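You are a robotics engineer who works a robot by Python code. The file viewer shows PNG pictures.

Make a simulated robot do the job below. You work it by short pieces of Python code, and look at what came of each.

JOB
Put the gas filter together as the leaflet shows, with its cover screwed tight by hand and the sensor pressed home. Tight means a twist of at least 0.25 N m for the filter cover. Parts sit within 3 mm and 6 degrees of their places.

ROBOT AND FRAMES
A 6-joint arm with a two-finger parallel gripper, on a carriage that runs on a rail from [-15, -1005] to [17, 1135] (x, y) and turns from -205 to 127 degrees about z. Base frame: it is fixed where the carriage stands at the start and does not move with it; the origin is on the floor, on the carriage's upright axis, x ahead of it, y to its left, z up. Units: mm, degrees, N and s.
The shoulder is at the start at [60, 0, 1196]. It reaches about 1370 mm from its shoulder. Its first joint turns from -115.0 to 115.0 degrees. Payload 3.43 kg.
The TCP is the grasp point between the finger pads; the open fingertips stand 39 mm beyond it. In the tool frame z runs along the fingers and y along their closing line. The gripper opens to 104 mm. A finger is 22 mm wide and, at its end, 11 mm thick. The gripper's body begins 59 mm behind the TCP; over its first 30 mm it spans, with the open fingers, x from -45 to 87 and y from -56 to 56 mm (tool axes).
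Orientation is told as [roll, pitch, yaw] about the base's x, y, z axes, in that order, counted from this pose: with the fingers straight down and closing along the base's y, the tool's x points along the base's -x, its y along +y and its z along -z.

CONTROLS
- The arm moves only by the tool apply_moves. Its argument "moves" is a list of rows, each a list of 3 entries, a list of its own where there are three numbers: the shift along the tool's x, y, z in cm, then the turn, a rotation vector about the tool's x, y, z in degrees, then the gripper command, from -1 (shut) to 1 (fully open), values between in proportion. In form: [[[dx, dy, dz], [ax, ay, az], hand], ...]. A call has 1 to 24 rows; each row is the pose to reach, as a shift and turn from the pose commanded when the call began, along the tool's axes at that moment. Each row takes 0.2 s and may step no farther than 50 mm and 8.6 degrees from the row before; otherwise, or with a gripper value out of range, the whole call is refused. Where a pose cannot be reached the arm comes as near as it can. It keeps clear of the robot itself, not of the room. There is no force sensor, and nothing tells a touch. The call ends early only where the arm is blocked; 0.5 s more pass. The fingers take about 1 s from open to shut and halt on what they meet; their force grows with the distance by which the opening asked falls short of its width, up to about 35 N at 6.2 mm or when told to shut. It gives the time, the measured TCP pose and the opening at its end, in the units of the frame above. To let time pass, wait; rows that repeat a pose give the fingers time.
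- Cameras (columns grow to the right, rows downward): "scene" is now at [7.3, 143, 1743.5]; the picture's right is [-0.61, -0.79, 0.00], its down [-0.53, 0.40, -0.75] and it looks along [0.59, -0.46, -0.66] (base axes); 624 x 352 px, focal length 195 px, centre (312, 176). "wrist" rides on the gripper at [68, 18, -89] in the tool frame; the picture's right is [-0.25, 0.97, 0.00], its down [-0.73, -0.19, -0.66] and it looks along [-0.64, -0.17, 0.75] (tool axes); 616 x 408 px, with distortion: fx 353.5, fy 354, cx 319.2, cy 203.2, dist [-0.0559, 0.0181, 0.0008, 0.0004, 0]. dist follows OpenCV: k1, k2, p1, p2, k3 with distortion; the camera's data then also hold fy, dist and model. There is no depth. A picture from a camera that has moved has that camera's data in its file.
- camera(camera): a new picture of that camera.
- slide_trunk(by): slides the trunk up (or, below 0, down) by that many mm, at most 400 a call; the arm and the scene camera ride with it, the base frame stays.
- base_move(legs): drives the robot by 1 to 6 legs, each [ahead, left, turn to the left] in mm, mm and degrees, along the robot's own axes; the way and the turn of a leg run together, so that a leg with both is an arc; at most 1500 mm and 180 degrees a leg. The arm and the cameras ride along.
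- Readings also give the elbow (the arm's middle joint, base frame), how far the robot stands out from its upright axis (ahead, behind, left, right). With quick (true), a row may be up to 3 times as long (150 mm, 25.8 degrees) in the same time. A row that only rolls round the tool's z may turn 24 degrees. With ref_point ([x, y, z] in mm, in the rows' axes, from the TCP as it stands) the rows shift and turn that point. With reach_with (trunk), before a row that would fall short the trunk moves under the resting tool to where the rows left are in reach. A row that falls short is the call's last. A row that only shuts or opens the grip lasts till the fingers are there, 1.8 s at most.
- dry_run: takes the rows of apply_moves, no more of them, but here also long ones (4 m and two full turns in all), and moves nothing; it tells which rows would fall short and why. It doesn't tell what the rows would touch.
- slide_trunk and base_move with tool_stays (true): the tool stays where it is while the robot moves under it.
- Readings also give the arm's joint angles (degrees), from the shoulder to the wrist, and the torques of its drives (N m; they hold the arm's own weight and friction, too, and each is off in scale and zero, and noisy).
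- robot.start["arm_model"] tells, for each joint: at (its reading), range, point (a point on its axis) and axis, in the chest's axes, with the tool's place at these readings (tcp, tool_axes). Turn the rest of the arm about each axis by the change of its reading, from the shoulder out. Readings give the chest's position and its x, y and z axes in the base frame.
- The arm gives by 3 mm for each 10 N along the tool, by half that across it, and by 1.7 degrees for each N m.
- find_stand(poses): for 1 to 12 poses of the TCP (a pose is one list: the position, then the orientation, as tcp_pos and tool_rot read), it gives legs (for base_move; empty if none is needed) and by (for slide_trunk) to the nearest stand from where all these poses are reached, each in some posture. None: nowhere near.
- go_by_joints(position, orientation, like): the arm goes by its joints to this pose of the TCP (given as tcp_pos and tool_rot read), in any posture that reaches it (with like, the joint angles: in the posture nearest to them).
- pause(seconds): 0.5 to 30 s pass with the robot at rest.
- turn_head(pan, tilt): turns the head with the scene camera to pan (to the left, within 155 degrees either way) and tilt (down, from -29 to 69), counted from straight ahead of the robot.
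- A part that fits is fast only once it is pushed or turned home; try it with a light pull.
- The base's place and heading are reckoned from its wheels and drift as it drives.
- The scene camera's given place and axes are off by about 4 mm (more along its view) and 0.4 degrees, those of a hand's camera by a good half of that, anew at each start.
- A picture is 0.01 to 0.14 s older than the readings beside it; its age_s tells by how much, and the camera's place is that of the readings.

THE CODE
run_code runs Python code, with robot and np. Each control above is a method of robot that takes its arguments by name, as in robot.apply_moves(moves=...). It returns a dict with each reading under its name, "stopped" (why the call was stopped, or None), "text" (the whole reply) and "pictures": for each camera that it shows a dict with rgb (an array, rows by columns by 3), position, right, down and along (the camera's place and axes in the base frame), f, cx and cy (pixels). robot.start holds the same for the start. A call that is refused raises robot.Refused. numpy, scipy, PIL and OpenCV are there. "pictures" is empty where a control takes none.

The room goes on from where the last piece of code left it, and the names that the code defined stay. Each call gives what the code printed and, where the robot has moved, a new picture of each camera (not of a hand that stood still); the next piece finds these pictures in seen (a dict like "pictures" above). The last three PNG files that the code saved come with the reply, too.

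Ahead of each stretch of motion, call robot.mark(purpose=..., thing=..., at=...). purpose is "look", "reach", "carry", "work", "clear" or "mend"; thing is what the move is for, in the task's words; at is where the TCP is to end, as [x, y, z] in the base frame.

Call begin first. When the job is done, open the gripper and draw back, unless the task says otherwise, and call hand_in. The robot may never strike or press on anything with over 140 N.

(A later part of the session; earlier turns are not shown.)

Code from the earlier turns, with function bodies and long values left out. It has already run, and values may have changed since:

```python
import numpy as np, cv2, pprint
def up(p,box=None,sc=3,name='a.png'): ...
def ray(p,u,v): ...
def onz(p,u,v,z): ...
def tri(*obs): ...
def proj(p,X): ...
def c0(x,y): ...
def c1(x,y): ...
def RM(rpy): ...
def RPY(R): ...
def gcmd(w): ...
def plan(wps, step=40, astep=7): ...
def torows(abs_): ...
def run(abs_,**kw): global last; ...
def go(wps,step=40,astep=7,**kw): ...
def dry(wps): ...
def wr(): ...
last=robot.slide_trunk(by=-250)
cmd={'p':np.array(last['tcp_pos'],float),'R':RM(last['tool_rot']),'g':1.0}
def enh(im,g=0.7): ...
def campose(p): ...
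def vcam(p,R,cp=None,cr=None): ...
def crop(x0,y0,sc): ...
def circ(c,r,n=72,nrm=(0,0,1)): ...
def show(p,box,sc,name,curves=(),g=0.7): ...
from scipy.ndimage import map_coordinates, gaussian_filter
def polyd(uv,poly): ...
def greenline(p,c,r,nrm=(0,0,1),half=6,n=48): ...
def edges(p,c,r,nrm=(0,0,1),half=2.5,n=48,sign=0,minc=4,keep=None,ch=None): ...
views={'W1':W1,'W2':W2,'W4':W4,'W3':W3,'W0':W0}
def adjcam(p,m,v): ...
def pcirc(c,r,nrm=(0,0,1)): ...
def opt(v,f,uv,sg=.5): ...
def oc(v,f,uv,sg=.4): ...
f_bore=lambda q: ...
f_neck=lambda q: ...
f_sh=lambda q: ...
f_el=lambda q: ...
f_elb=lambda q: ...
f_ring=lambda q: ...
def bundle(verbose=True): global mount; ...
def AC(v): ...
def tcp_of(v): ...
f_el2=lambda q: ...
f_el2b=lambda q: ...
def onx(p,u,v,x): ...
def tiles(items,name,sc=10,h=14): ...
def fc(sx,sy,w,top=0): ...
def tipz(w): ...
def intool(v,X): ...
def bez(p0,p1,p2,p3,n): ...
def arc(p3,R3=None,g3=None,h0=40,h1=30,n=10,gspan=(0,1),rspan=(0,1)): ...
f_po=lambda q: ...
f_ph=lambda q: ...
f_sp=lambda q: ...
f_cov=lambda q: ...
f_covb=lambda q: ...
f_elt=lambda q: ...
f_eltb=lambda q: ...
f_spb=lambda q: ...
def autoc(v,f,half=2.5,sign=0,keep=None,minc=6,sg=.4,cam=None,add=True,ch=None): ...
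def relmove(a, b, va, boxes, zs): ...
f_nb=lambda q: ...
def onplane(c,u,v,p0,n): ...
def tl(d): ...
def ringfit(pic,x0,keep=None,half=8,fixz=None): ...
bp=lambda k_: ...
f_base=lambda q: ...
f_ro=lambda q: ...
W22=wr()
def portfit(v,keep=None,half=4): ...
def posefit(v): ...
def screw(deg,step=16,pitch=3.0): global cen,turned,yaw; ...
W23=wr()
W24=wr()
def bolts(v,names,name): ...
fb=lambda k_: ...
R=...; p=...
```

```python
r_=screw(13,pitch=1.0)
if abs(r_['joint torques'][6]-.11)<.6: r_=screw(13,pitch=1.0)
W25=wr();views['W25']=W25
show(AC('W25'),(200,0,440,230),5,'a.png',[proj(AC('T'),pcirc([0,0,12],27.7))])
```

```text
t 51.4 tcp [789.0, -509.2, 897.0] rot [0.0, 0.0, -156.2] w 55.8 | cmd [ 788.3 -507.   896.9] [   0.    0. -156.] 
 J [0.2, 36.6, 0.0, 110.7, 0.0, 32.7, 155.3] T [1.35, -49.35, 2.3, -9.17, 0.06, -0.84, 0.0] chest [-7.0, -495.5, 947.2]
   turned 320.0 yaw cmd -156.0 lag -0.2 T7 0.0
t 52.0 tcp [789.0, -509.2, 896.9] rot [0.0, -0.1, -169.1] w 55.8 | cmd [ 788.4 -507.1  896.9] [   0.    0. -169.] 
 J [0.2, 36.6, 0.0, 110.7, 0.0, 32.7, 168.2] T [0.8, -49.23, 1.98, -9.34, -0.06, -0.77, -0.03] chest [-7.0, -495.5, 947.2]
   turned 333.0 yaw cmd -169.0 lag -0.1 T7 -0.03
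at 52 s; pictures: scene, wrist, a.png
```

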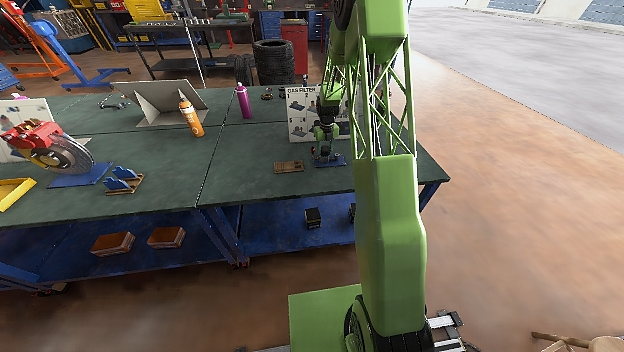

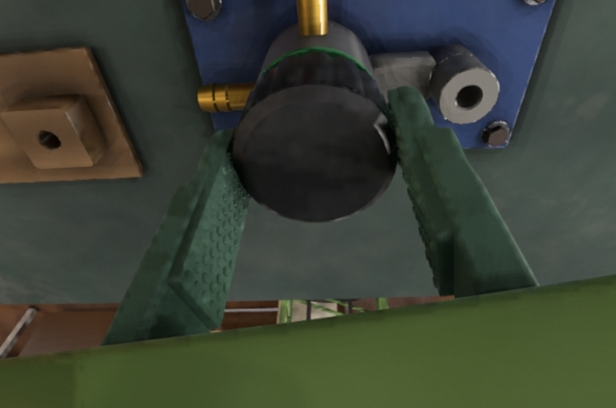

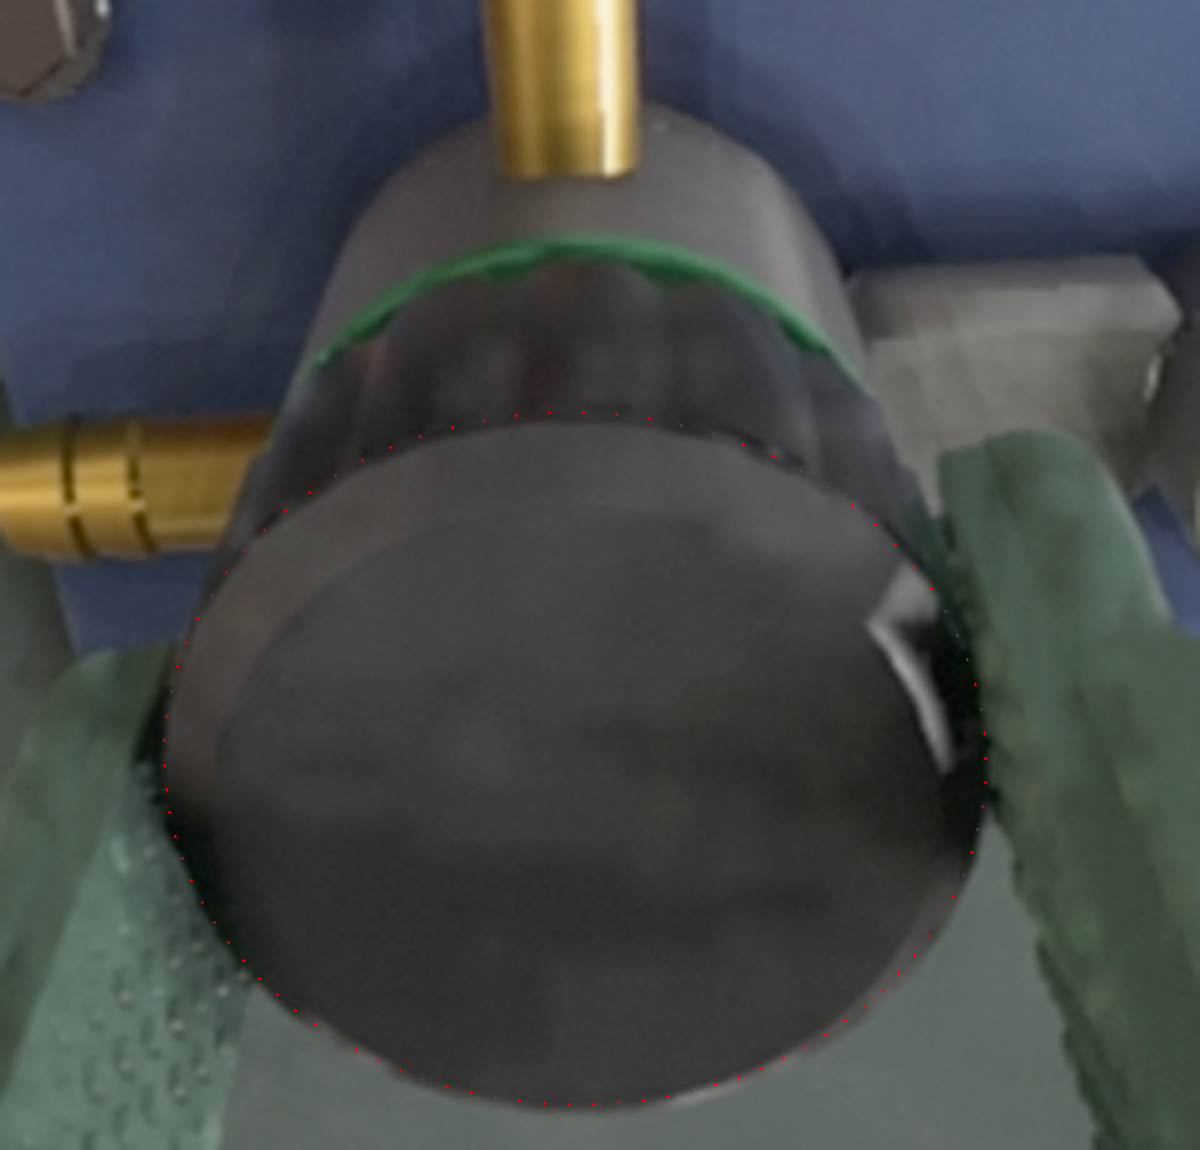

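```python
portfit('W25');p25,R=tcp_of('W25');print('tcp',p25,RPY(R))
robot.mark(purpose="work",thing="filter cover",at=[788,-508,897])
go([(cmd['p']+[0,0,5.5],None,None,2)])
W26=wr();views['W26']=W26
d=relmove(W25,W26,'W25',[(468,96,17),(497,134,14),(203,10,10),(50,139,14),(212,99,12),(313,30,10)],[840.5,812,812,830,828,843])
```

```text
tcp [ 787.8 -507.2  897.4] [  -0.1   -0.  -169.3]
t 52.5 tcp [789.0, -509.2, 896.9] rot [-0.1, 0.0, -169.3] w 55.8 | cmd [ 788.4 -507.1  902.4] [   0.    0. -169.] 
 J [0.2, 36.5, 0.0, 110.8, 0.0, 32.7, 168.5] T [0.76, -59.12, 1.63, -11.0, -0.03, -0.12, 0.06] chest [-6.5, -495.6, 946.9]
flows [[0.31, -0.79], [0.45, -1.19], [-0.4, 1.18], [1.0, 1.17], [0.19, 0.53], [-0.71, 0.53]] shift [0.18, 0.0, 0.14] res 1.34
at 53 s; pictures: scene, wrist
```

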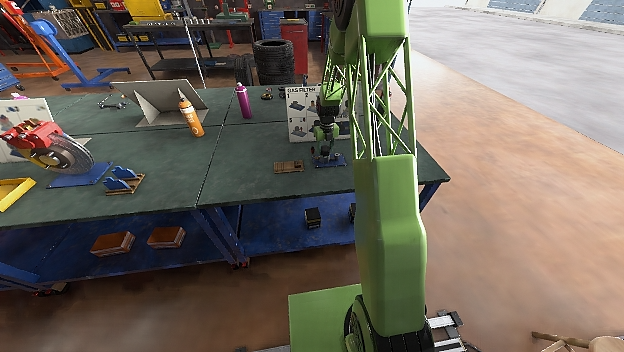

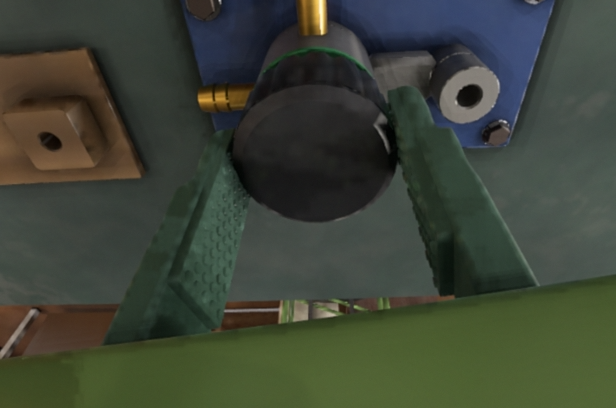

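```python
def roll_rows(pl):
    rows=torows(pl);prev=0
    for r_ in rows:
        v=np.array(r_[1]);a=np.linalg.norm(v)
        if a>1 and abs(v[2]-prev)>180: v=v*(a-360)/a
        prev=v[2];r_[1]=list(map(float,v))
    return rows
def runroll(pl):
    global last
    last=robot.apply_moves(moves=roll_rows(pl));cmd['p'],cmd['R'],cmd['g']=pl[-1]
    if last['stopped']: print('STOPPED',last['text'])
    print('t',last['t'],'tcp',last['tcp_pos'],'rot',last['tool_rot'],'w',last['grip_width'],'| cmd',cmd['p'],RPY(cmd['R']),'\n J',last['joint angles'],'T',last['joint torques']);return last
robot.mark(purpose="work",thing="filter cover",at=[788,-508,897])
pc_=np.array([788.0,-507.2,899.6])
pl=[(pc_,cmd['R'],gcmd(58)),(pc_,cmd['R'],gcmd(68))]
angs=np.cumsum([9,18]+[23]*12+[20,10.5,4]);print(angs[-1])
for i,a in enumerate(angs): pl.append((pc_,RM([0,0,-169+a]),gcmd(70 if i<len(angs)-2 else 66)))
d=robot.dry_run(moves=roll_rows(pl));print(d['text'])
if 'every row' in d['text']:
    runroll(pl);yaw=-169+angs[-1]
    W27=wr();views['W27']=W27
    show(AC('W27'),(200,0,440,230),5,'a.png',[proj(AC('T'),pcirc([0,0,12],27.7))])
```

```text
337.5
every row is in reach
t 57.7 tcp [788.0, -509.5, 896.4] rot [-0.1, -0.1, 168.5] w 66.2 | cmd [ 788.  -507.2  899.6] [  0.    0.  168.5] 
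 J [0.2, 36.6, 0.0, 110.7, 0.1, 32.8, -169.6] T [0.83, -52.79, 2.03, -8.07, -0.02, -0.12, 0.14]
at 58 s; pictures: scene, wrist, a.png
```

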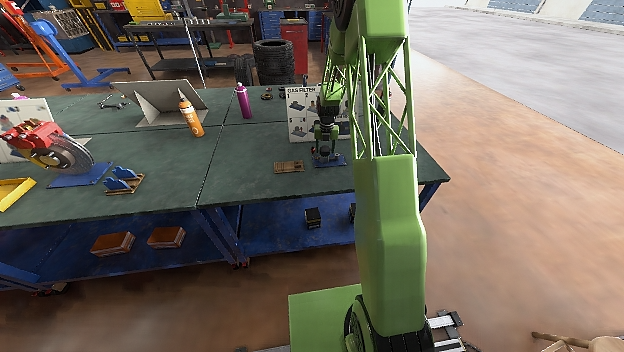

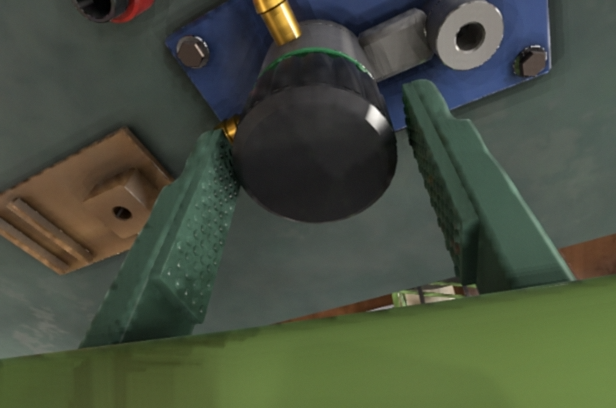

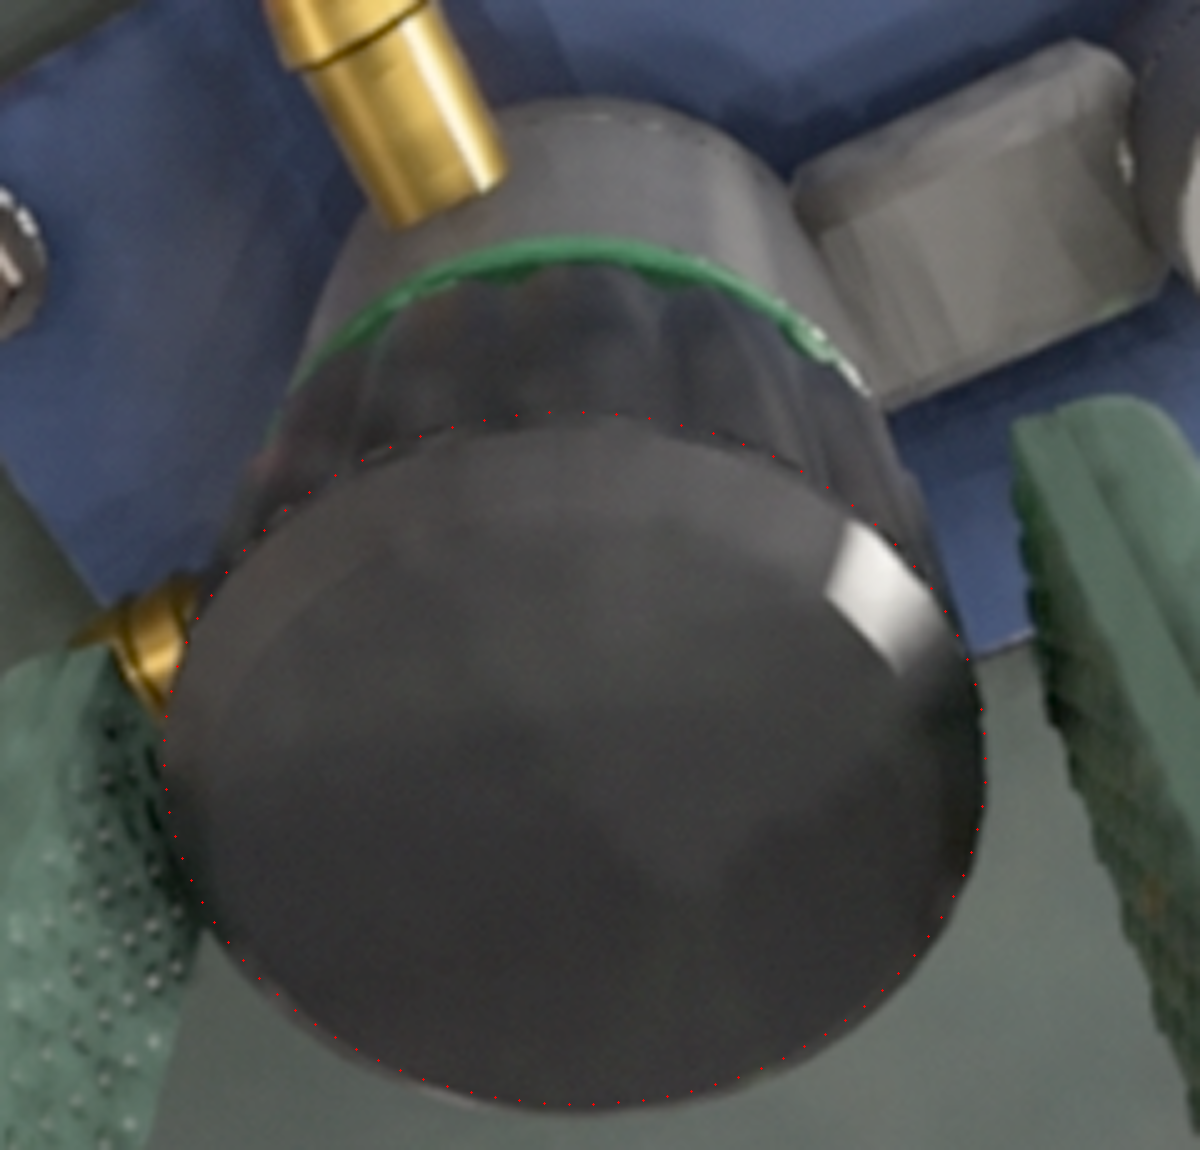

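```python
robot.mark(purpose="work",thing="filter cover",at=[788,-508,895])
go([(cmd['p']+[0,.3,0],None,gcmd(58),1),(None,None,gcmd(51),1),(None,None,None,1)])
cc=np.array([-.3,0,0]);cen=tl(cc)+[0,0,-.6]
for k_ in range(8):
    r_=screw(40,step=14,pitch=2.0)
    lag=(r_['tool_rot'][2]-yaw+180)%360-180
    if r_['stopped'] or r_['joint torques'][6]>.36 or lag>.45: break
W28=wr();views['W28']=W28
show(AC('W28'),(200,0,440,230),5,'a.png',[proj(AC('T'),pcirc([0,0,12],27.7))])
```

```text
t 58.9 tcp [787.8, -509.2, 896.7] rot [-0.1, -0.2, 168.4] w 55.7 | cmd [ 788.  -506.9  899.6] [  0.    0.  168.5] 
 J [0.2, 36.6, 0.0, 110.7, 0.1, 32.9, -169.5] T [-0.28, -52.8, 2.14, -8.5, 0.22, -0.03, 0.09] chest [-6.7, -495.6, 947.2]
t 60.0 tcp [787.8, -509.2, 896.5] rot [-0.1, -0.1, 128.5] w 55.7 | cmd [ 787.9 -507.1  898.8] [  0.    0.  128.5] 
 J [0.2, 36.6, 0.0, 110.7, 0.2, 32.7, -129.4] T [-0.38, -52.8, 2.0, -8.51, 0.43, -0.22, 0.07] chest [-6.7, -495.7, 947.2]
   turned 373.0 yaw cmd 128.5 lag 0.0 T7 0.07
t 61.0 tcp [787.7, -509.2, 896.4] rot [0.0, -0.1, 88.3] w 55.7 | cmd [ 787.7 -507.1  898.6] [ 0.   0.  88.5] 
 J [0.2, 36.5, 0.0, 110.8, 0.3, 32.5, -89.4] T [0.39, -52.81, 1.74, -6.2, 0.15, 0.77, -0.13] chest [-6.6, -495.6, 947.2]
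   turned 413.0 yaw cmd 88.5 lag -0.2 T7 -0.13
t 61.9 tcp [787.8, -509.2, 896.2] rot [-0.1, -0.2, 48.2] w 55.7 | cmd [ 787.5 -507.1  898.3] [ 0.   0.  48.5] 
 J [0.2, 36.5, 0.0, 110.9, 0.1, 32.4, -49.2] T [-0.01, -52.84, 1.82, -6.98, 0.25, 0.72, 0.18] chest [-6.6, -495.6, 947.2]
   turned 453.0 yaw cmd 48.5 lag -0.3 T7 0.18
t 62.9 tcp [787.8, -509.2, 896.0] rot [-0.1, -0.3, 8.3] w 55.7 | cmd [ 787.4 -506.9  898.1] [0.  0.  8.5] 
 J [0.2, 36.5, 0.0, 110.9, 0.0, 32.4, -9.0] T [0.02, -52.26, 1.78, -6.97, 0.28, 0.78, 0.1] chest [-6.6, -495.6, 947.2]
   turned 493.0 yaw cmd 8.5 lag -0.2 T7 0.1
t 63.9 tcp [787.8, -509.2, 895.9] rot [0.0, -0.1, -31.8] w 55.7 | cmd [ 787.5 -506.7  897.9] [  0.    0.  -31.5] 
 J [0.1, 36.6, 0.0, 110.9, -0.3, 32.4, 31.1] T [-2.84, -50.93, 2.2, -6.31, 0.49, 0.77, -0.12] chest [-6.7, -495.7, 947.2]
   turned 533.0 yaw cmd -31.5 lag -0.3 T7 -0.12
t 64.8 tcp [787.7, -508.1, 895.3] rot [0.1, -0.3, -71.9] w 55.7 | cmd [ 787.6 -506.6  897.7] [  0.    0.  -71.5] 
 J [0.1, 36.6, 0.0, 110.9, -0.5, 32.5, 71.5] T [-3.18, -51.13, 1.75, -6.46, 0.61, 0.46, 0.18] chest [-6.7, -495.7, 947.2]
   turned 573.0 yaw cmd -71.5 lag -0.4 T7 0.18
t 65.8 tcp [787.7, -508.1, 895.1] rot [0.0, -0.3, -111.8] w 55.7 | cmd [ 787.8 -506.6  897.4] [   0.     0.  -111.5] 
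 J [0.1, 36.7, 0.0, 110.7, -0.5, 32.7, 111.4] T [-2.3, -50.79, 1.71, -8.42, 0.63, -0.1, -0.16] chest [-6.8, -495.7, 947.2]
   turned 613.0 yaw cmd -111.5 lag -0.3 T7 -0.16
t 66.7 tcp [787.8, -508.2, 895.0] rot [0.0, -0.3, -151.8] w 55.7 | cmd [ 788.  -506.7  897.2] [   0.     0.  -151.5] 
 J [0.1, 36.7, 0.0, 110.7, -0.3, 32.9, 151.1] T [-2.34, -51.0, 2.14, -8.38, 0.63, -0.13, -0.2] chest [-6.8, -495.7, 947.2]
   turned 653.0 yaw cmd -151.5 lag -0.3 T7 -0.2
at 67 s; pictures: scene, wrist, a.png
```

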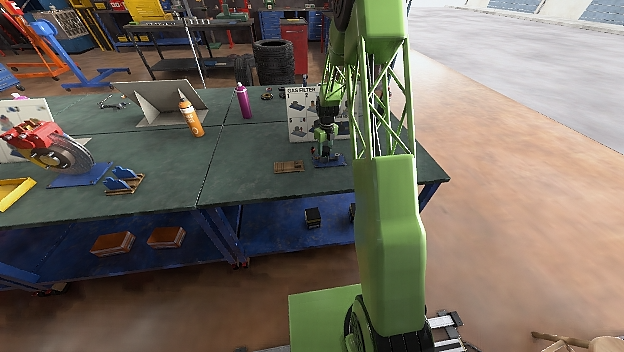

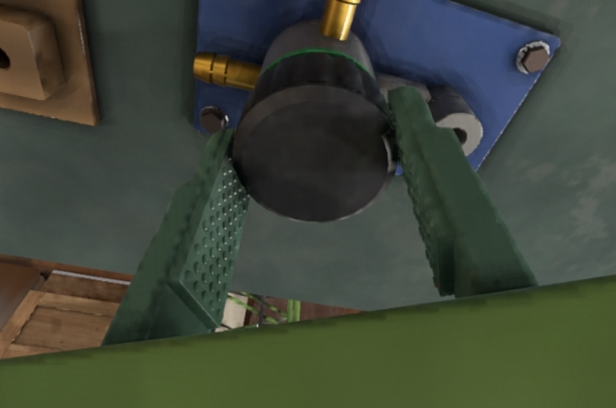

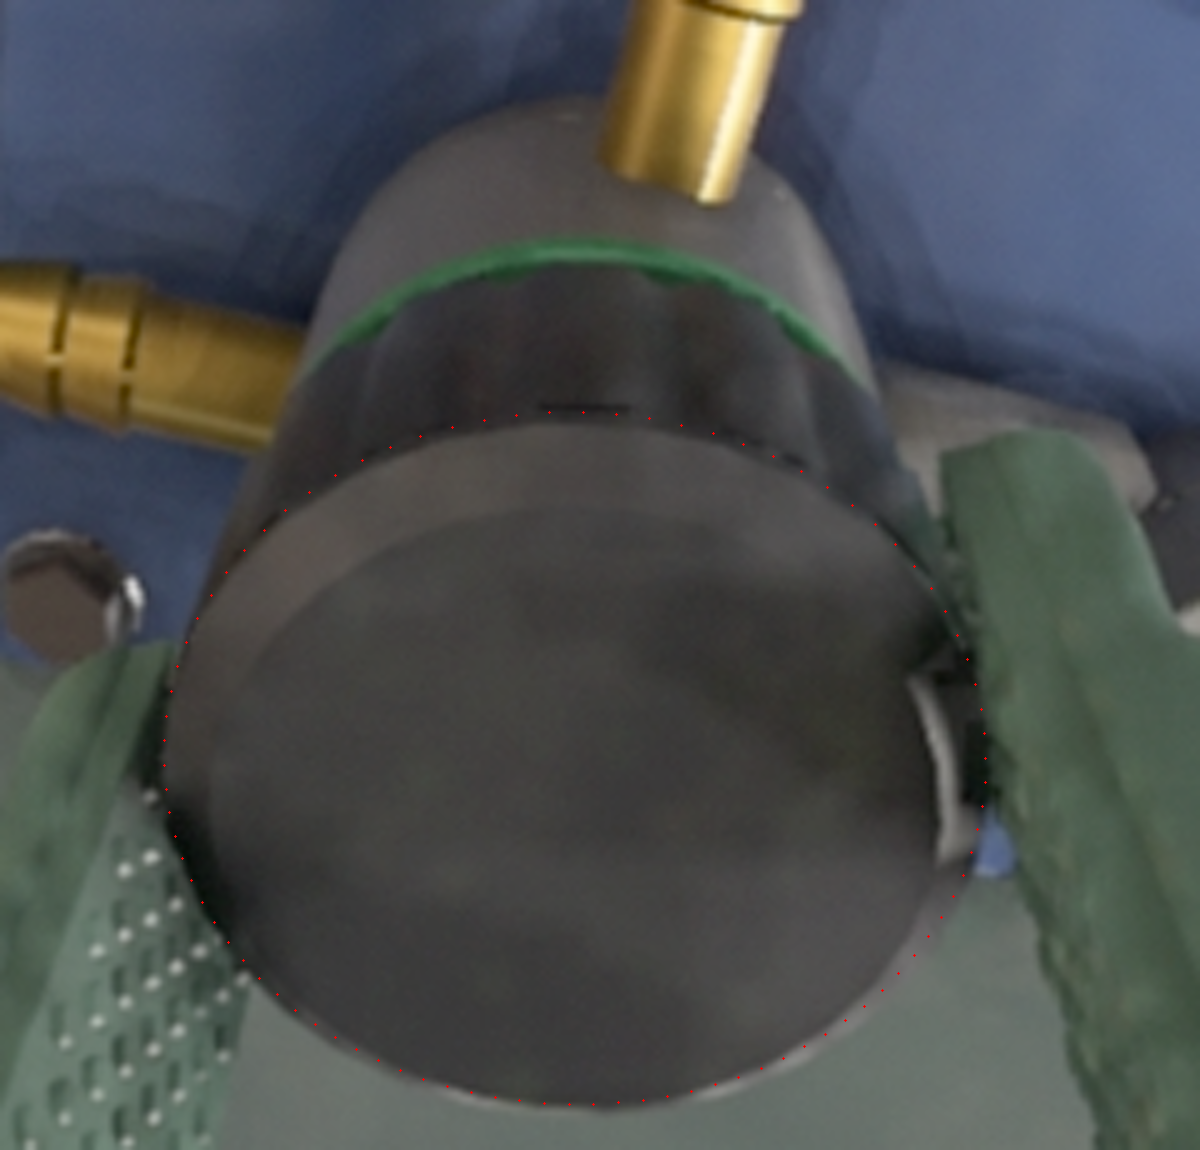

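```python
r_=screw(18,step=9,pitch=2.0)
W29=wr();views['W29']=W29
portfit('W29');p,R=tcp_of('W29');print('tcp',p,RPY(R))
d=relmove(W25,W29,'W25',[(468,96,17),(497,134,14),(203,10,10),(50,139,14),(212,99,12),(313,30,10)],[840.5,812,812,830,828,843])
show(AC('W29'),(200,0,440,230),5,'a.png',[proj(AC('T'),pcirc([0,0,12],27.7))])
```

```text
t 67.4 tcp [787.7, -508.2, 894.9] rot [0.1, -0.1, -170.0] w 55.7 | cmd [ 788.  -506.8  897.1] [   0.     0.  -169.5] 
 J [0.2, 36.7, 0.0, 110.8, -0.2, 32.6, 169.2] T [-2.86, -51.28, 1.7, -8.14, 0.5, -0.25, -0.22] chest [-6.8, -495.7, 947.2]
   turned 671.0 yaw cmd -169.5 lag -0.5 T7 -0.22
tcp [ 787.8 -507.1  895.7] [  -0.1   -0.1 -170.1]
flows [[1.69, -0.67], [2.23, -1.26], [-1.86, 3.03], [0.39, 4.84], [-0.74, 2.63], [-1.18, 0.85]] shift [0.18, 0.04, -1.39] res 3.13
at 67 s; pictures: scene, wrist, a.png
```

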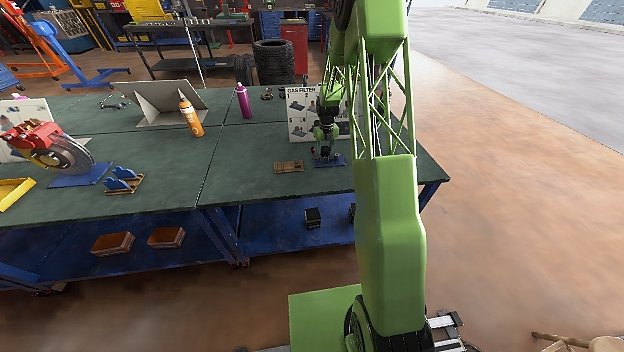

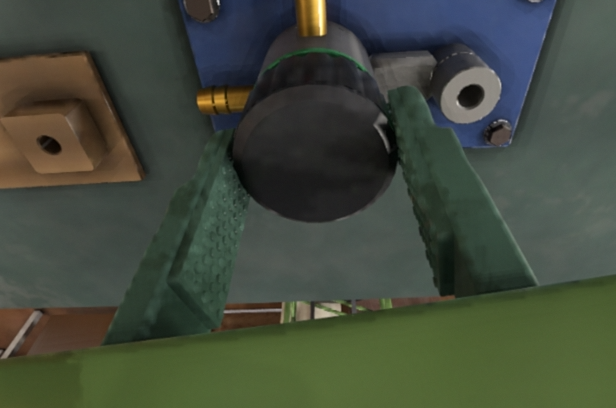

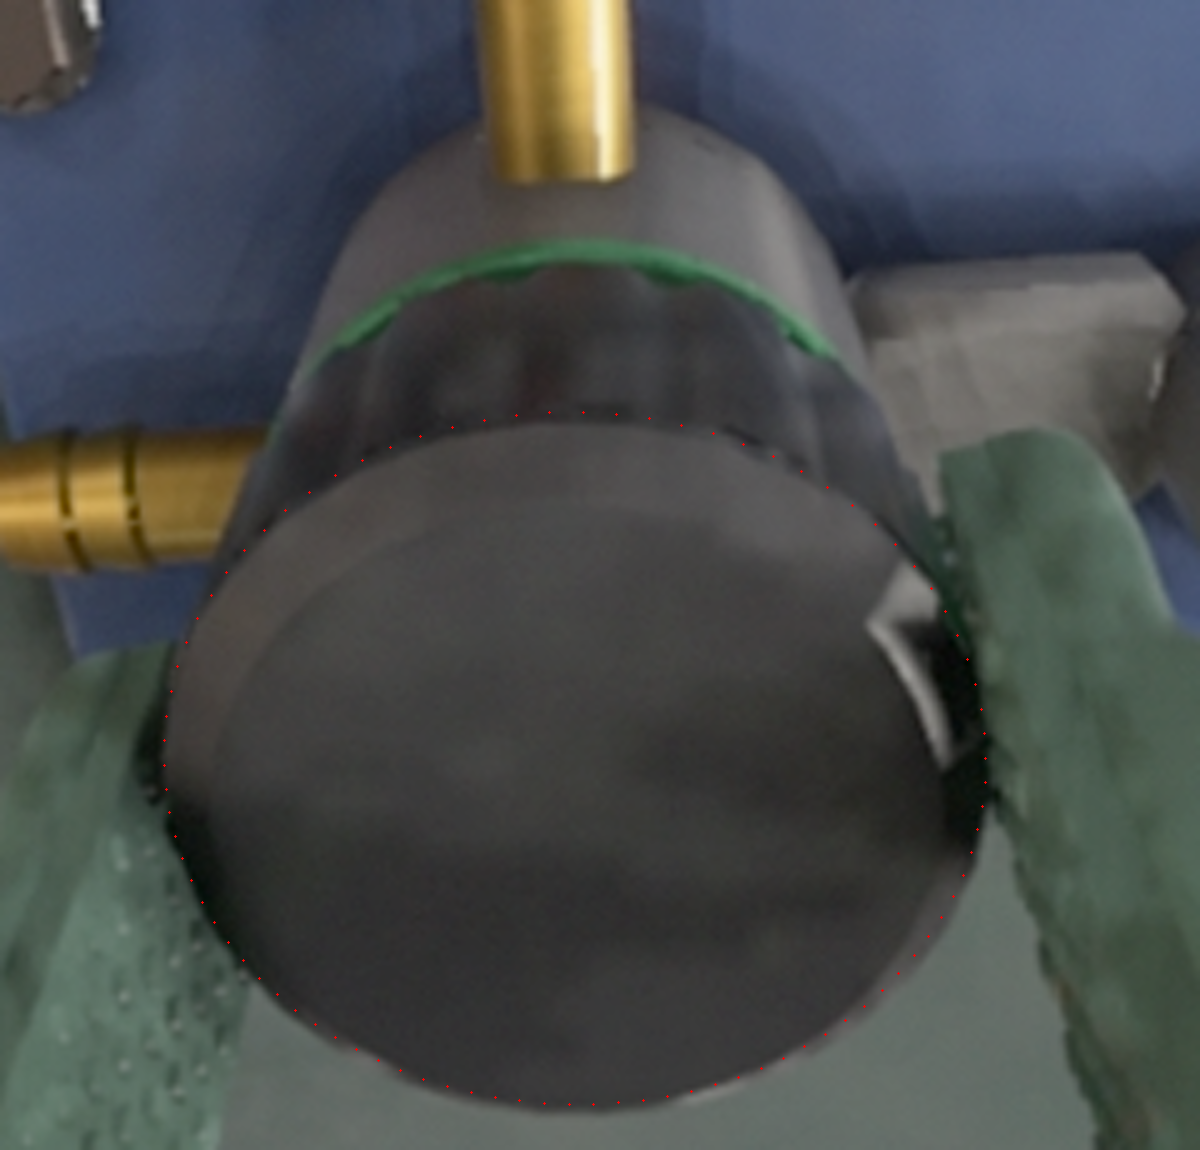

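```python
robot.mark(purpose="work",thing="filter cover",at=[788,-508,895])
pc_=np.array([788.0,-507.0,898.0])
pl=[(pc_,cmd['R'],gcmd(59)),(pc_,cmd['R'],gcmd(68))]
angs=np.cumsum([9,18]+[23]*12+[20,10.5,4])
for i,a in enumerate(angs): pl.append((pc_,RM([0,0,-169.5+a]),gcmd(70 if i<len(angs)-2 else (66 if i==len(angs)-2 else 61))))
pl+=[(pc_,pl[-1][1],gcmd(55)),(pc_,pl[-1][1],gcmd(50)),(pc_,pl[-1][1],gcmd(50))]
runroll(pl);yaw=-169.5+angs[-1]
W30=wr();views['W30']=W30
cc=np.array([-.2,0,0]);cen=tl(cc)+[0,0,-.4]
def ribs(p):
    c=dict(AC('T'));c['rgb']=p['rgb'];th=np.radians(np.arange(-45,46,.5))+np.radians(15)
    g=p['rgb'].astype(float);g=g[...,1]-g[...,0]
    out=[]
    for t_ in th:
        rr_=np.arange(25.,29.,.1);uv=proj(c,np.stack([rr_*np.cos(t_),rr_*np.sin(t_),np.full_like(rr_,39.4)],1))
        pr=map_coordinates(g,[uv[:,1],uv[:,0]],order=1);out.append((pr>12).sum())
    out=np.array(out,float);out-=np.polyval(np.polyfit(th,out,2),th);z=(out*np.exp(-16j*th)).mean()
    return round(np.degrees(np.angle(z))/16,1),round(abs(z),2)
print([ribs(w) for w in(W22,W23,W24,W25,W27,W28,W29,W30)])
for k_ in range(8):
    r_=screw(40,step=14,pitch=1.5);w_=wr();rb_=ribs(w_);print('   ribs',rb_)
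    lag=(r_['tool_rot'][2]-yaw+180)%360-180
    if r_['stopped'] or r_['joint torques'][6]>.36 or lag>.45: break
W31=w_;views['W31']=W31
show(AC('W31'),(200,0,440,230),5,'a.png',[proj(AC('T'),pcirc([0,0,12],27.7))])
```

```text
t 73.9 tcp [787.5, -508.2, 895.7] rot [-0.1, 0.0, 167.9] w 55.7 | cmd [ 788. -507.  898.] [  0.   0. 168.] 
 J [0.2, 36.6, 0.0, 110.9, 0.1, 32.4, -168.8] T [0.51, -53.06, 1.95, -8.23, 0.11, -0.02, 0.13]
[(np.float64(-4.6), np.float64(2.12)), (np.float64(-4.6), np.float64(2.15)), (np.float64(-5.3), np.float64(2.85)), (np.float64(-4.6), np.float64(2.35)), (np.float64(-4.6), np.float64(2.62)), (np.float64(-5.1), np.float64(2.35)), (np.float64(-4.6), np.float64(2.72)), (np.float64(-5.1), np.float64(2.61))]
t 74.9 tcp [787.6, -508.1, 895.5] rot [-0.1, 0.0, 128.0] w 55.7 | cmd [ 787.9 -507.1  897.4] [  0.   0. 128.] 
 J [0.2, 36.6, 0.0, 110.9, -0.1, 32.4, -128.8] T [0.24, -50.92, 1.78, -7.91, 0.09, -0.04, -0.05] chest [-6.8, -495.6, 947.2]
   turned 711.0 yaw cmd 128.0 lag 0.0 T7 -0.05
   ribs (np.float64(-5.2), np.float64(2.49))
t 75.8 tcp [787.7, -508.0, 895.4] rot [-0.1, 0.1, 87.6] w 55.7 | cmd [ 787.8 -507.2  897.3] [ 0.  0. 88.] 
 J [0.1, 36.6, 0.0, 110.8, -0.2, 32.5, -88.3] T [0.68, -50.66, 1.75, -7.89, 0.01, 0.12, 0.21] chest [-6.8, -495.6, 947.2]
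   turned 751.0 yaw cmd 88.0 lag -0.4 T7 0.21
   ribs (np.float64(-5.9), np.float64(2.31))
t 76.8 tcp [787.8, -508.0, 895.2] rot [0.0, 0.2, 47.7] w 55.7 | cmd [ 787.7 -507.1  897.1] [ 0.  0. 48.] 
 J [0.1, 36.6, 0.0, 110.8, -0.3, 32.5, -48.2] T [0.23, -50.39, 1.5, -5.79, 0.14, 0.81, 0.15] chest [-6.7, -495.6, 947.2]
   turned 791.0 yaw cmd 48.0 lag -0.3 T7 0.15
   ribs (np.float64(-5.9), np.float64(2.87))
t 77.8 tcp [787.9, -508.1, 895.0] rot [0.0, 0.1, 7.8] w 55.7 | cmd [ 787.6 -507.   896.9] [0. 0. 8.] 
 J [0.1, 36.7, 0.0, 110.8, -0.2, 32.7, -8.4] T [-0.05, -50.65, 2.12, -5.73, 0.08, 1.0, -0.18] chest [-6.7, -495.6, 947.2]
   turned 831.0 yaw cmd 8.0 lag -0.2 T7 -0.18
   ribs (np.float64(-5.5), np.float64(3.57))
t 78.7 tcp [787.9, -508.3, 894.9] rot [-0.1, 0.2, -32.2] w 55.7 | cmd [ 787.6 -506.9  896.8] [  0.   0. -32.] 
 J [0.2, 36.7, 0.0, 110.7, -0.1, 32.7, 31.5] T [-2.02, -50.97, 1.9, -7.57, 0.46, -0.19, 0.18] chest [-6.8, -495.7, 947.2]
   turned 871.0 yaw cmd -32.0 lag -0.2 T7 0.18
   ribs (np.float64(-5.6), np.float64(3.13))
t 79.7 tcp [788.5, -508.3, 895.9] rot [-0.1, 0.1, -72.1] w 55.7 | cmd [ 787.7 -506.8  896.6] [  0.   0. -72.] 
 J [0.2, 36.7, 0.0, 110.7, 0.1, 32.7, 71.2] T [-2.1, -50.57, 1.7, -8.32, 0.74, 0.0, -0.15] chest [-6.8, -495.7, 947.2]
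   turned 911.0 yaw cmd -72.0 lag -0.1 T7 -0.15
   ribs (np.float64(-5.1), np.float64(2.74))
t 80.6 tcp [788.4, -508.3, 895.7] rot [-0.2, 0.0, -112.2] w 55.7 | cmd [ 787.9 -506.8  896.4] [   0.    0. -112.] 
 J [0.2, 36.7, 0.0, 110.8, 0.1, 32.6, 111.2] T [-1.85, -50.93, 2.0, -7.74, 0.66, -0.14, -0.2] chest [-6.8, -495.7, 947.2]
   turned 951.0 yaw cmd -112.0 lag -0.2 T7 -0.2
   ribs (np.float64(-4.7), np.float64(2.28))
t 81.5 tcp [788.3, -508.2, 895.6] rot [-0.1, 0.2, -152.4] w 55.7 | cmd [ 788.  -506.9  896.3] [   0.    0. -152.] 
 J [0.2, 36.7, 0.0, 110.8, 0.1, 32.5, 151.4] T [-2.56, -50.53, 1.92, -7.86, 0.29, -0.15, 0.28] chest [-6.8, -495.7, 947.2]
   turned 991.0 yaw cmd -152.0 lag -0.4 T7 0.28
   ribs (np.float64(-5.0), np.float64(2.66))
at 82 s; pictures: scene, wrist, a.png
```

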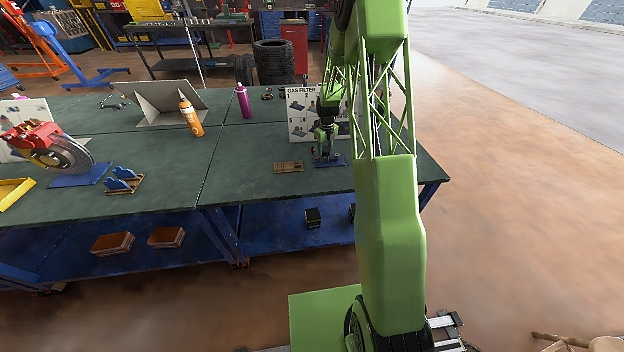

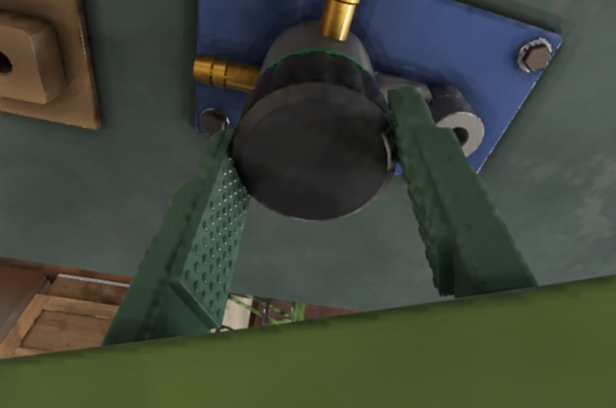

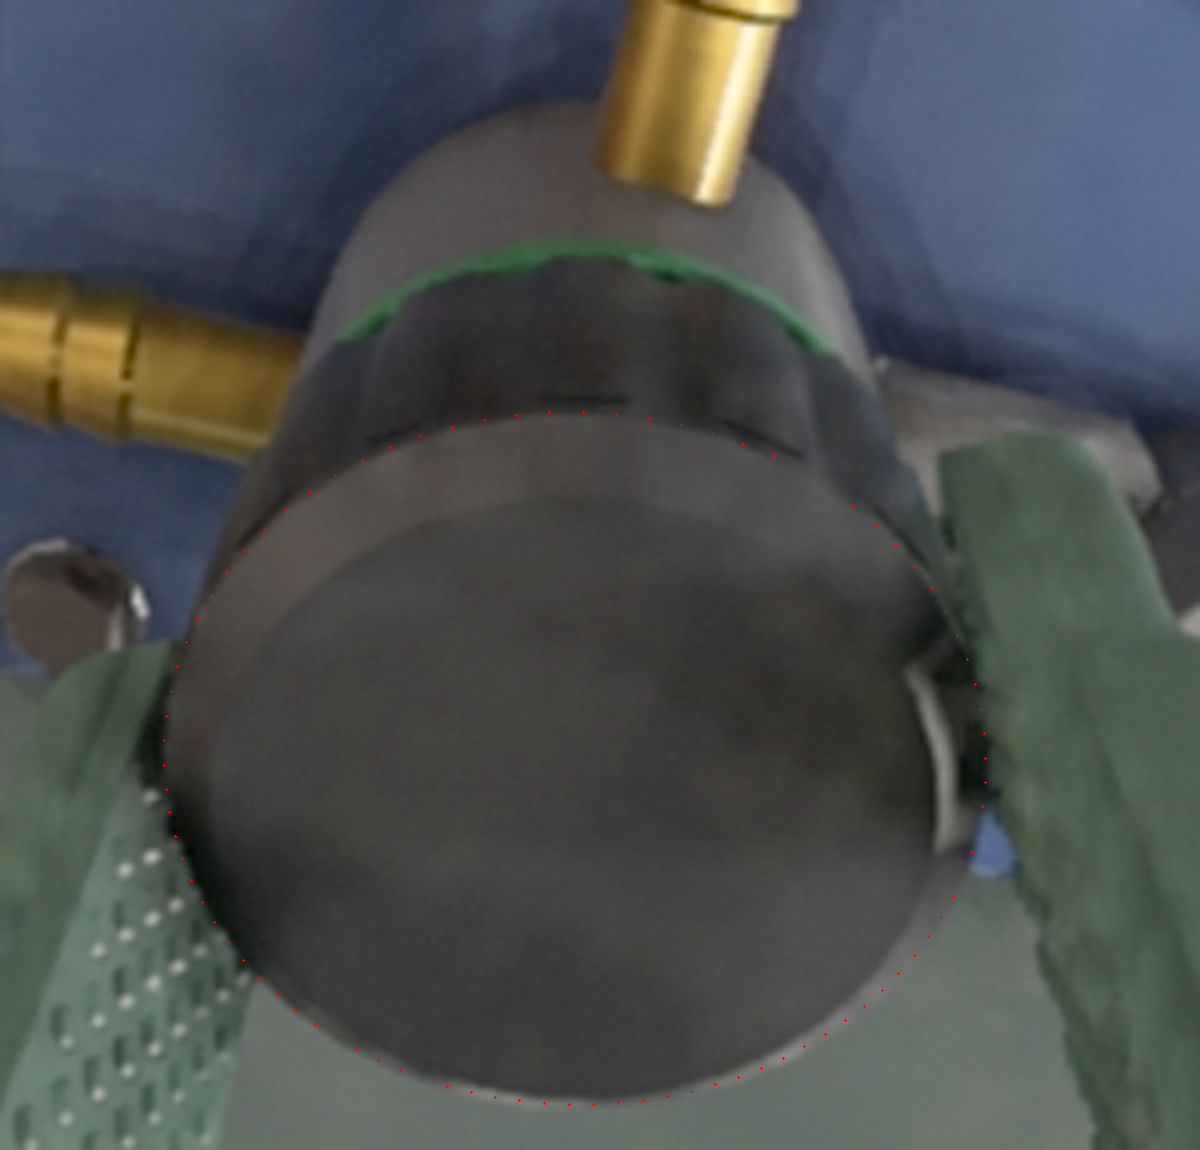

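```python
r_=screw(17.5,step=9,pitch=1.5)
W32=wr();views['W32']=W32;print(ribs(W32))
portfit('W32');p,R=tcp_of('W32');print('tcp',p,RPY(R))
d=relmove(W29,W32,'W29',[(470,96,17),(499,134,14),(201,12,10),(50,143,14),(211,101,12),(312,30,10)],[840.5,812,812,830,828,843])
show(AC('W32'),(200,0,440,230),5,'a.png',[proj(AC('T'),pcirc([0,0,12],27.7))])
```

```text
t 82.3 tcp [788.3, -508.2, 895.5] rot [-0.1, 0.1, -169.7] w 55.7 | cmd [ 788.  -506.9  896.2] [   0.     0.  -169.5] 
 J [0.2, 36.7, 0.0, 110.9, 0.1, 32.4, 168.7] T [-0.12, -50.27, 2.03, -7.56, 0.44, -0.23, -0.02] chest [-6.8, -495.6, 947.2]
   turned 1008.5 yaw cmd -169.5 lag -0.2 T7 -0.02
(np.float64(-5.1), np.float64(2.87))
tcp [ 787.2 -507.4  894.5] [  -0.1    0.1 -169.8]
flows [[0.5, 1.04], [0.56, 1.25], [0.09, -0.28], [-0.8, -0.55], [-0.18, 0.11], [0.18, 0.45]] shift [-0.06, 0.08, -0.57] res 1.02
at 82 s; pictures: scene, wrist, a.png
```

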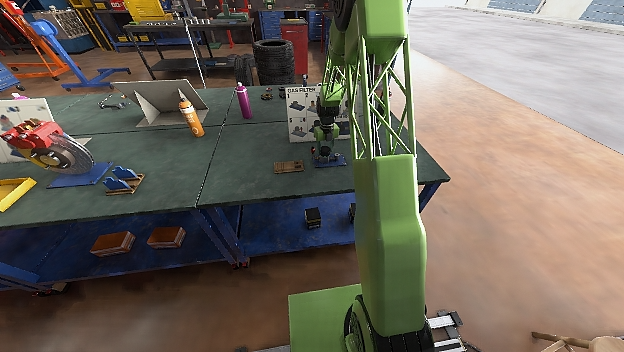

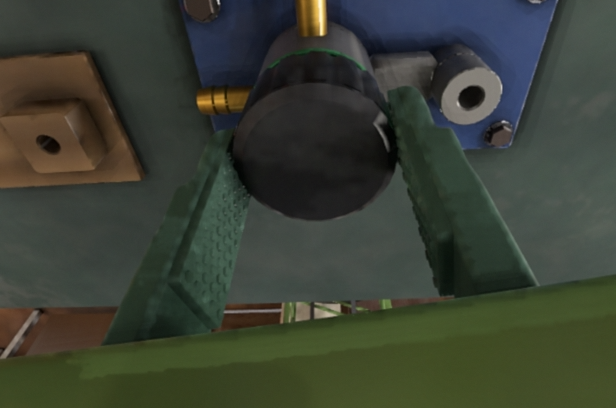

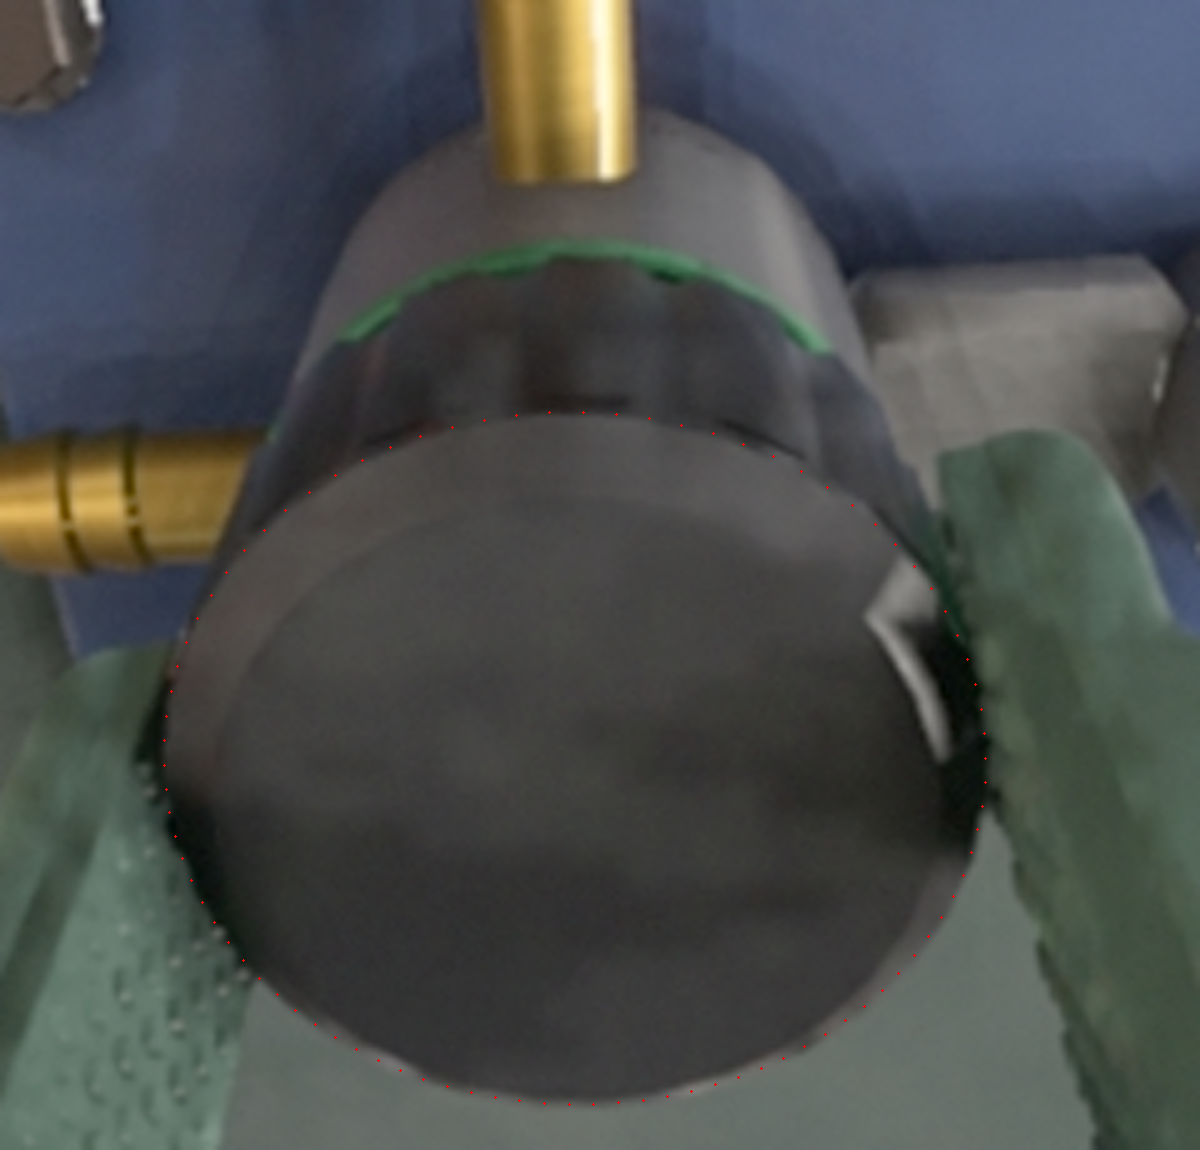

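```python
robot.mark(purpose="work",thing="filter cover",at=[788,-508,894])
pc_=np.array([788.0,-507.0,897.0])
pl=[(pc_,cmd['R'],gcmd(59)),(pc_,cmd['R'],gcmd(68))]
angs=np.cumsum([9,18]+[23.2]*9+[20,10.2,4]);print(angs[-1])
for i,a in enumerate(angs): pl.append((pc_,RM([0,0,-169.5+a]),gcmd(70 if i<len(angs)-2 else (66 if i==len(angs)-2 else 61))))
pl+=[(pc_,pl[-1][1],gcmd(55)),(pc_,pl[-1][1],gcmd(50)),(pc_,pl[-1][1],gcmd(50))]
runroll(pl);yaw=-169.5+angs[-1]
W33=wr();views['W33']=W33;rb0=ribs(W33);print(rb0)
cc=np.array([-.2,0,0]);cen=tl(cc)+[0,0,-.3]
for k_ in range(8):
    r_=screw(33,step=11,pitch=1.5);w_=wr();rb_=ribs(w_);print('   ribs',rb_)
    lag=(r_['tool_rot'][2]-yaw+180)%360-180
    if r_['stopped'] or r_['joint torques'][6]>.38 or lag>.4 or abs(rb_[0]-rb0[0])>2.5: break
W34=w_;views['W34']=W34
show(AC('W34'),(200,0,440,230),5,'a.png',[proj(AC('T'),pcirc([0,0,12],27.7))])
```

```text
269.99999999999994
t 88.0 tcp [789.7, -508.1, 894.9] rot [-0.2, 0.0, 100.4] w 55.7 | cmd [ 788. -507.  897.] [  0.    0.  100.5] 
 J [0.2, 36.7, 0.0, 110.9, 0.0, 32.3, -101.3] T [0.42, -52.83, 1.68, -8.6, -0.08, -0.12, 0.11]
(np.float64(-6.0), np.float64(4.53))
t 89.2 tcp [789.6, -508.1, 894.8] rot [-0.2, 0.0, 67.3] w 55.7 | cmd [ 787.9 -507.   896.6] [ 0.   0.  67.5] 
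 J [0.2, 36.7, 0.0, 110.9, 0.0, 32.2, -68.1] T [0.6, -52.56, 2.09, -8.67, 0.56, 0.12, -0.15] chest [-6.7, -495.6, 947.2]
   turned 1041.5 yaw cmd 67.5 lag -0.2 T7 -0.15
   ribs (np.float64(-6.0), np.float64(4.31))
t 90.2 tcp [789.6, -508.0, 894.7] rot [-0.2, 0.0, 34.3] w 55.7 | cmd [ 787.8 -506.9  896.4] [ 0.   0.  34.5] 
 J [0.2, 36.7, 0.0, 110.9, -0.2, 32.3, -34.9] T [0.27, -52.42, 1.9, -8.65, 0.34, -0.43, 0.02] chest [-6.7, -495.6, 947.2]
   turned 1074.5 yaw cmd 34.5 lag -0.2 T7 0.02
   ribs (np.float64(-6.2), np.float64(2.54))
t 91.1 tcp [789.7, -508.0, 894.5] rot [-0.1, -0.1, 1.7] w 55.7 | cmd [ 787.8 -506.8  896.3] [0.  0.  1.5] 
 J [0.1, 36.7, 0.0, 110.9, -0.3, 32.4, -2.2] T [0.71, -52.79, 2.34, -8.42, 0.32, 0.33, -0.1] chest [-6.7, -495.6, 947.2]
   turned 1107.5 yaw cmd 1.5 lag 0.2 T7 -0.1
   ribs (np.float64(-5.9), np.float64(3.01))
t 92.1 tcp [789.7, -507.9, 894.4] rot [-0.2, 0.0, -31.6] w 55.7 | cmd [ 787.8 -506.7  896.1] [  0.    0.  -31.5] 
 J [0.1, 36.7, 0.0, 110.8, -0.3, 32.5, 31.0] T [0.8, -53.01, 1.94, -8.91, 0.12, 0.44, -0.01] chest [-6.7, -495.6, 947.2]
   turned 1140.5 yaw cmd -31.5 lag -0.1 T7 -0.01
   ribs (np.float64(-5.9), np.float64(3.51))
t 93.0 tcp [788.6, -509.3, 892.9] rot [-0.2, -0.1, -64.7] w 55.7 | cmd [ 787.9 -506.6  896. ] [  0.    0.  -64.5] 
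 J [0.1, 36.8, 0.0, 110.8, -0.2, 32.6, 64.1] T [-0.3, -52.94, 1.73, -8.47, 0.06, 0.12, -0.01] chest [-6.7, -495.6, 947.2]
   turned 1173.5 yaw cmd -64.5 lag -0.2 T7 -0.01
   ribs (np.float64(-6.1), np.float64(3.9))
t 94.0 tcp [788.7, -509.3, 892.7] rot [-0.2, -0.1, -97.4] w 55.7 | cmd [ 788.  -506.6  895.9] [  0.    0.  -97.5] 
 J [0.2, 36.8, 0.0, 110.8, -0.2, 32.6, 96.7] T [0.65, -52.57, 1.9, -8.7, 0.59, 0.09, -0.06] chest [-6.7, -495.6, 947.2]
   turned 1206.5 yaw cmd -97.5 lag 0.1 T7 -0.06
   ribs (np.float64(-6.0), np.float64(3.4))
t 95.0 tcp [788.7, -509.4, 892.6] rot [-0.2, -0.1, -130.7] w 55.7 | cmd [ 788.1 -506.7  895.7] [   0.     0.  -130.5] 
 J [0.2, 36.8, 0.0, 110.7, 0.0, 32.7, 129.9] T [0.74, -52.85, 2.32, -8.2, -0.24, -0.21, -0.22] chest [-6.7, -495.6, 947.2]
   turned 1239.5 yaw cmd -130.5 lag -0.2 T7 -0.22
   ribs (np.float64(-6.1), np.float64(3.37))
t 96.4 tcp [788.7, -509.5, 892.4] rot [-0.2, -0.1, -163.6] w 55.7 | cmd [ 788.2 -506.7  895.6] [   0.     0.  -163.5] 
 J [0.2, 36.8, 0.0, 110.8, 0.2, 32.5, 162.6] T [0.7, -57.53, 1.57, -10.11, -0.16, -0.38, 0.15] chest [-6.5, -495.6, 947.1]
   turned 1272.5 yaw cmd -163.5 lag -0.1 T7 0.15
   ribs (np.float64(-5.9), np.float64(3.34))
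at 96 s; pictures: scene, wrist, a.png
```

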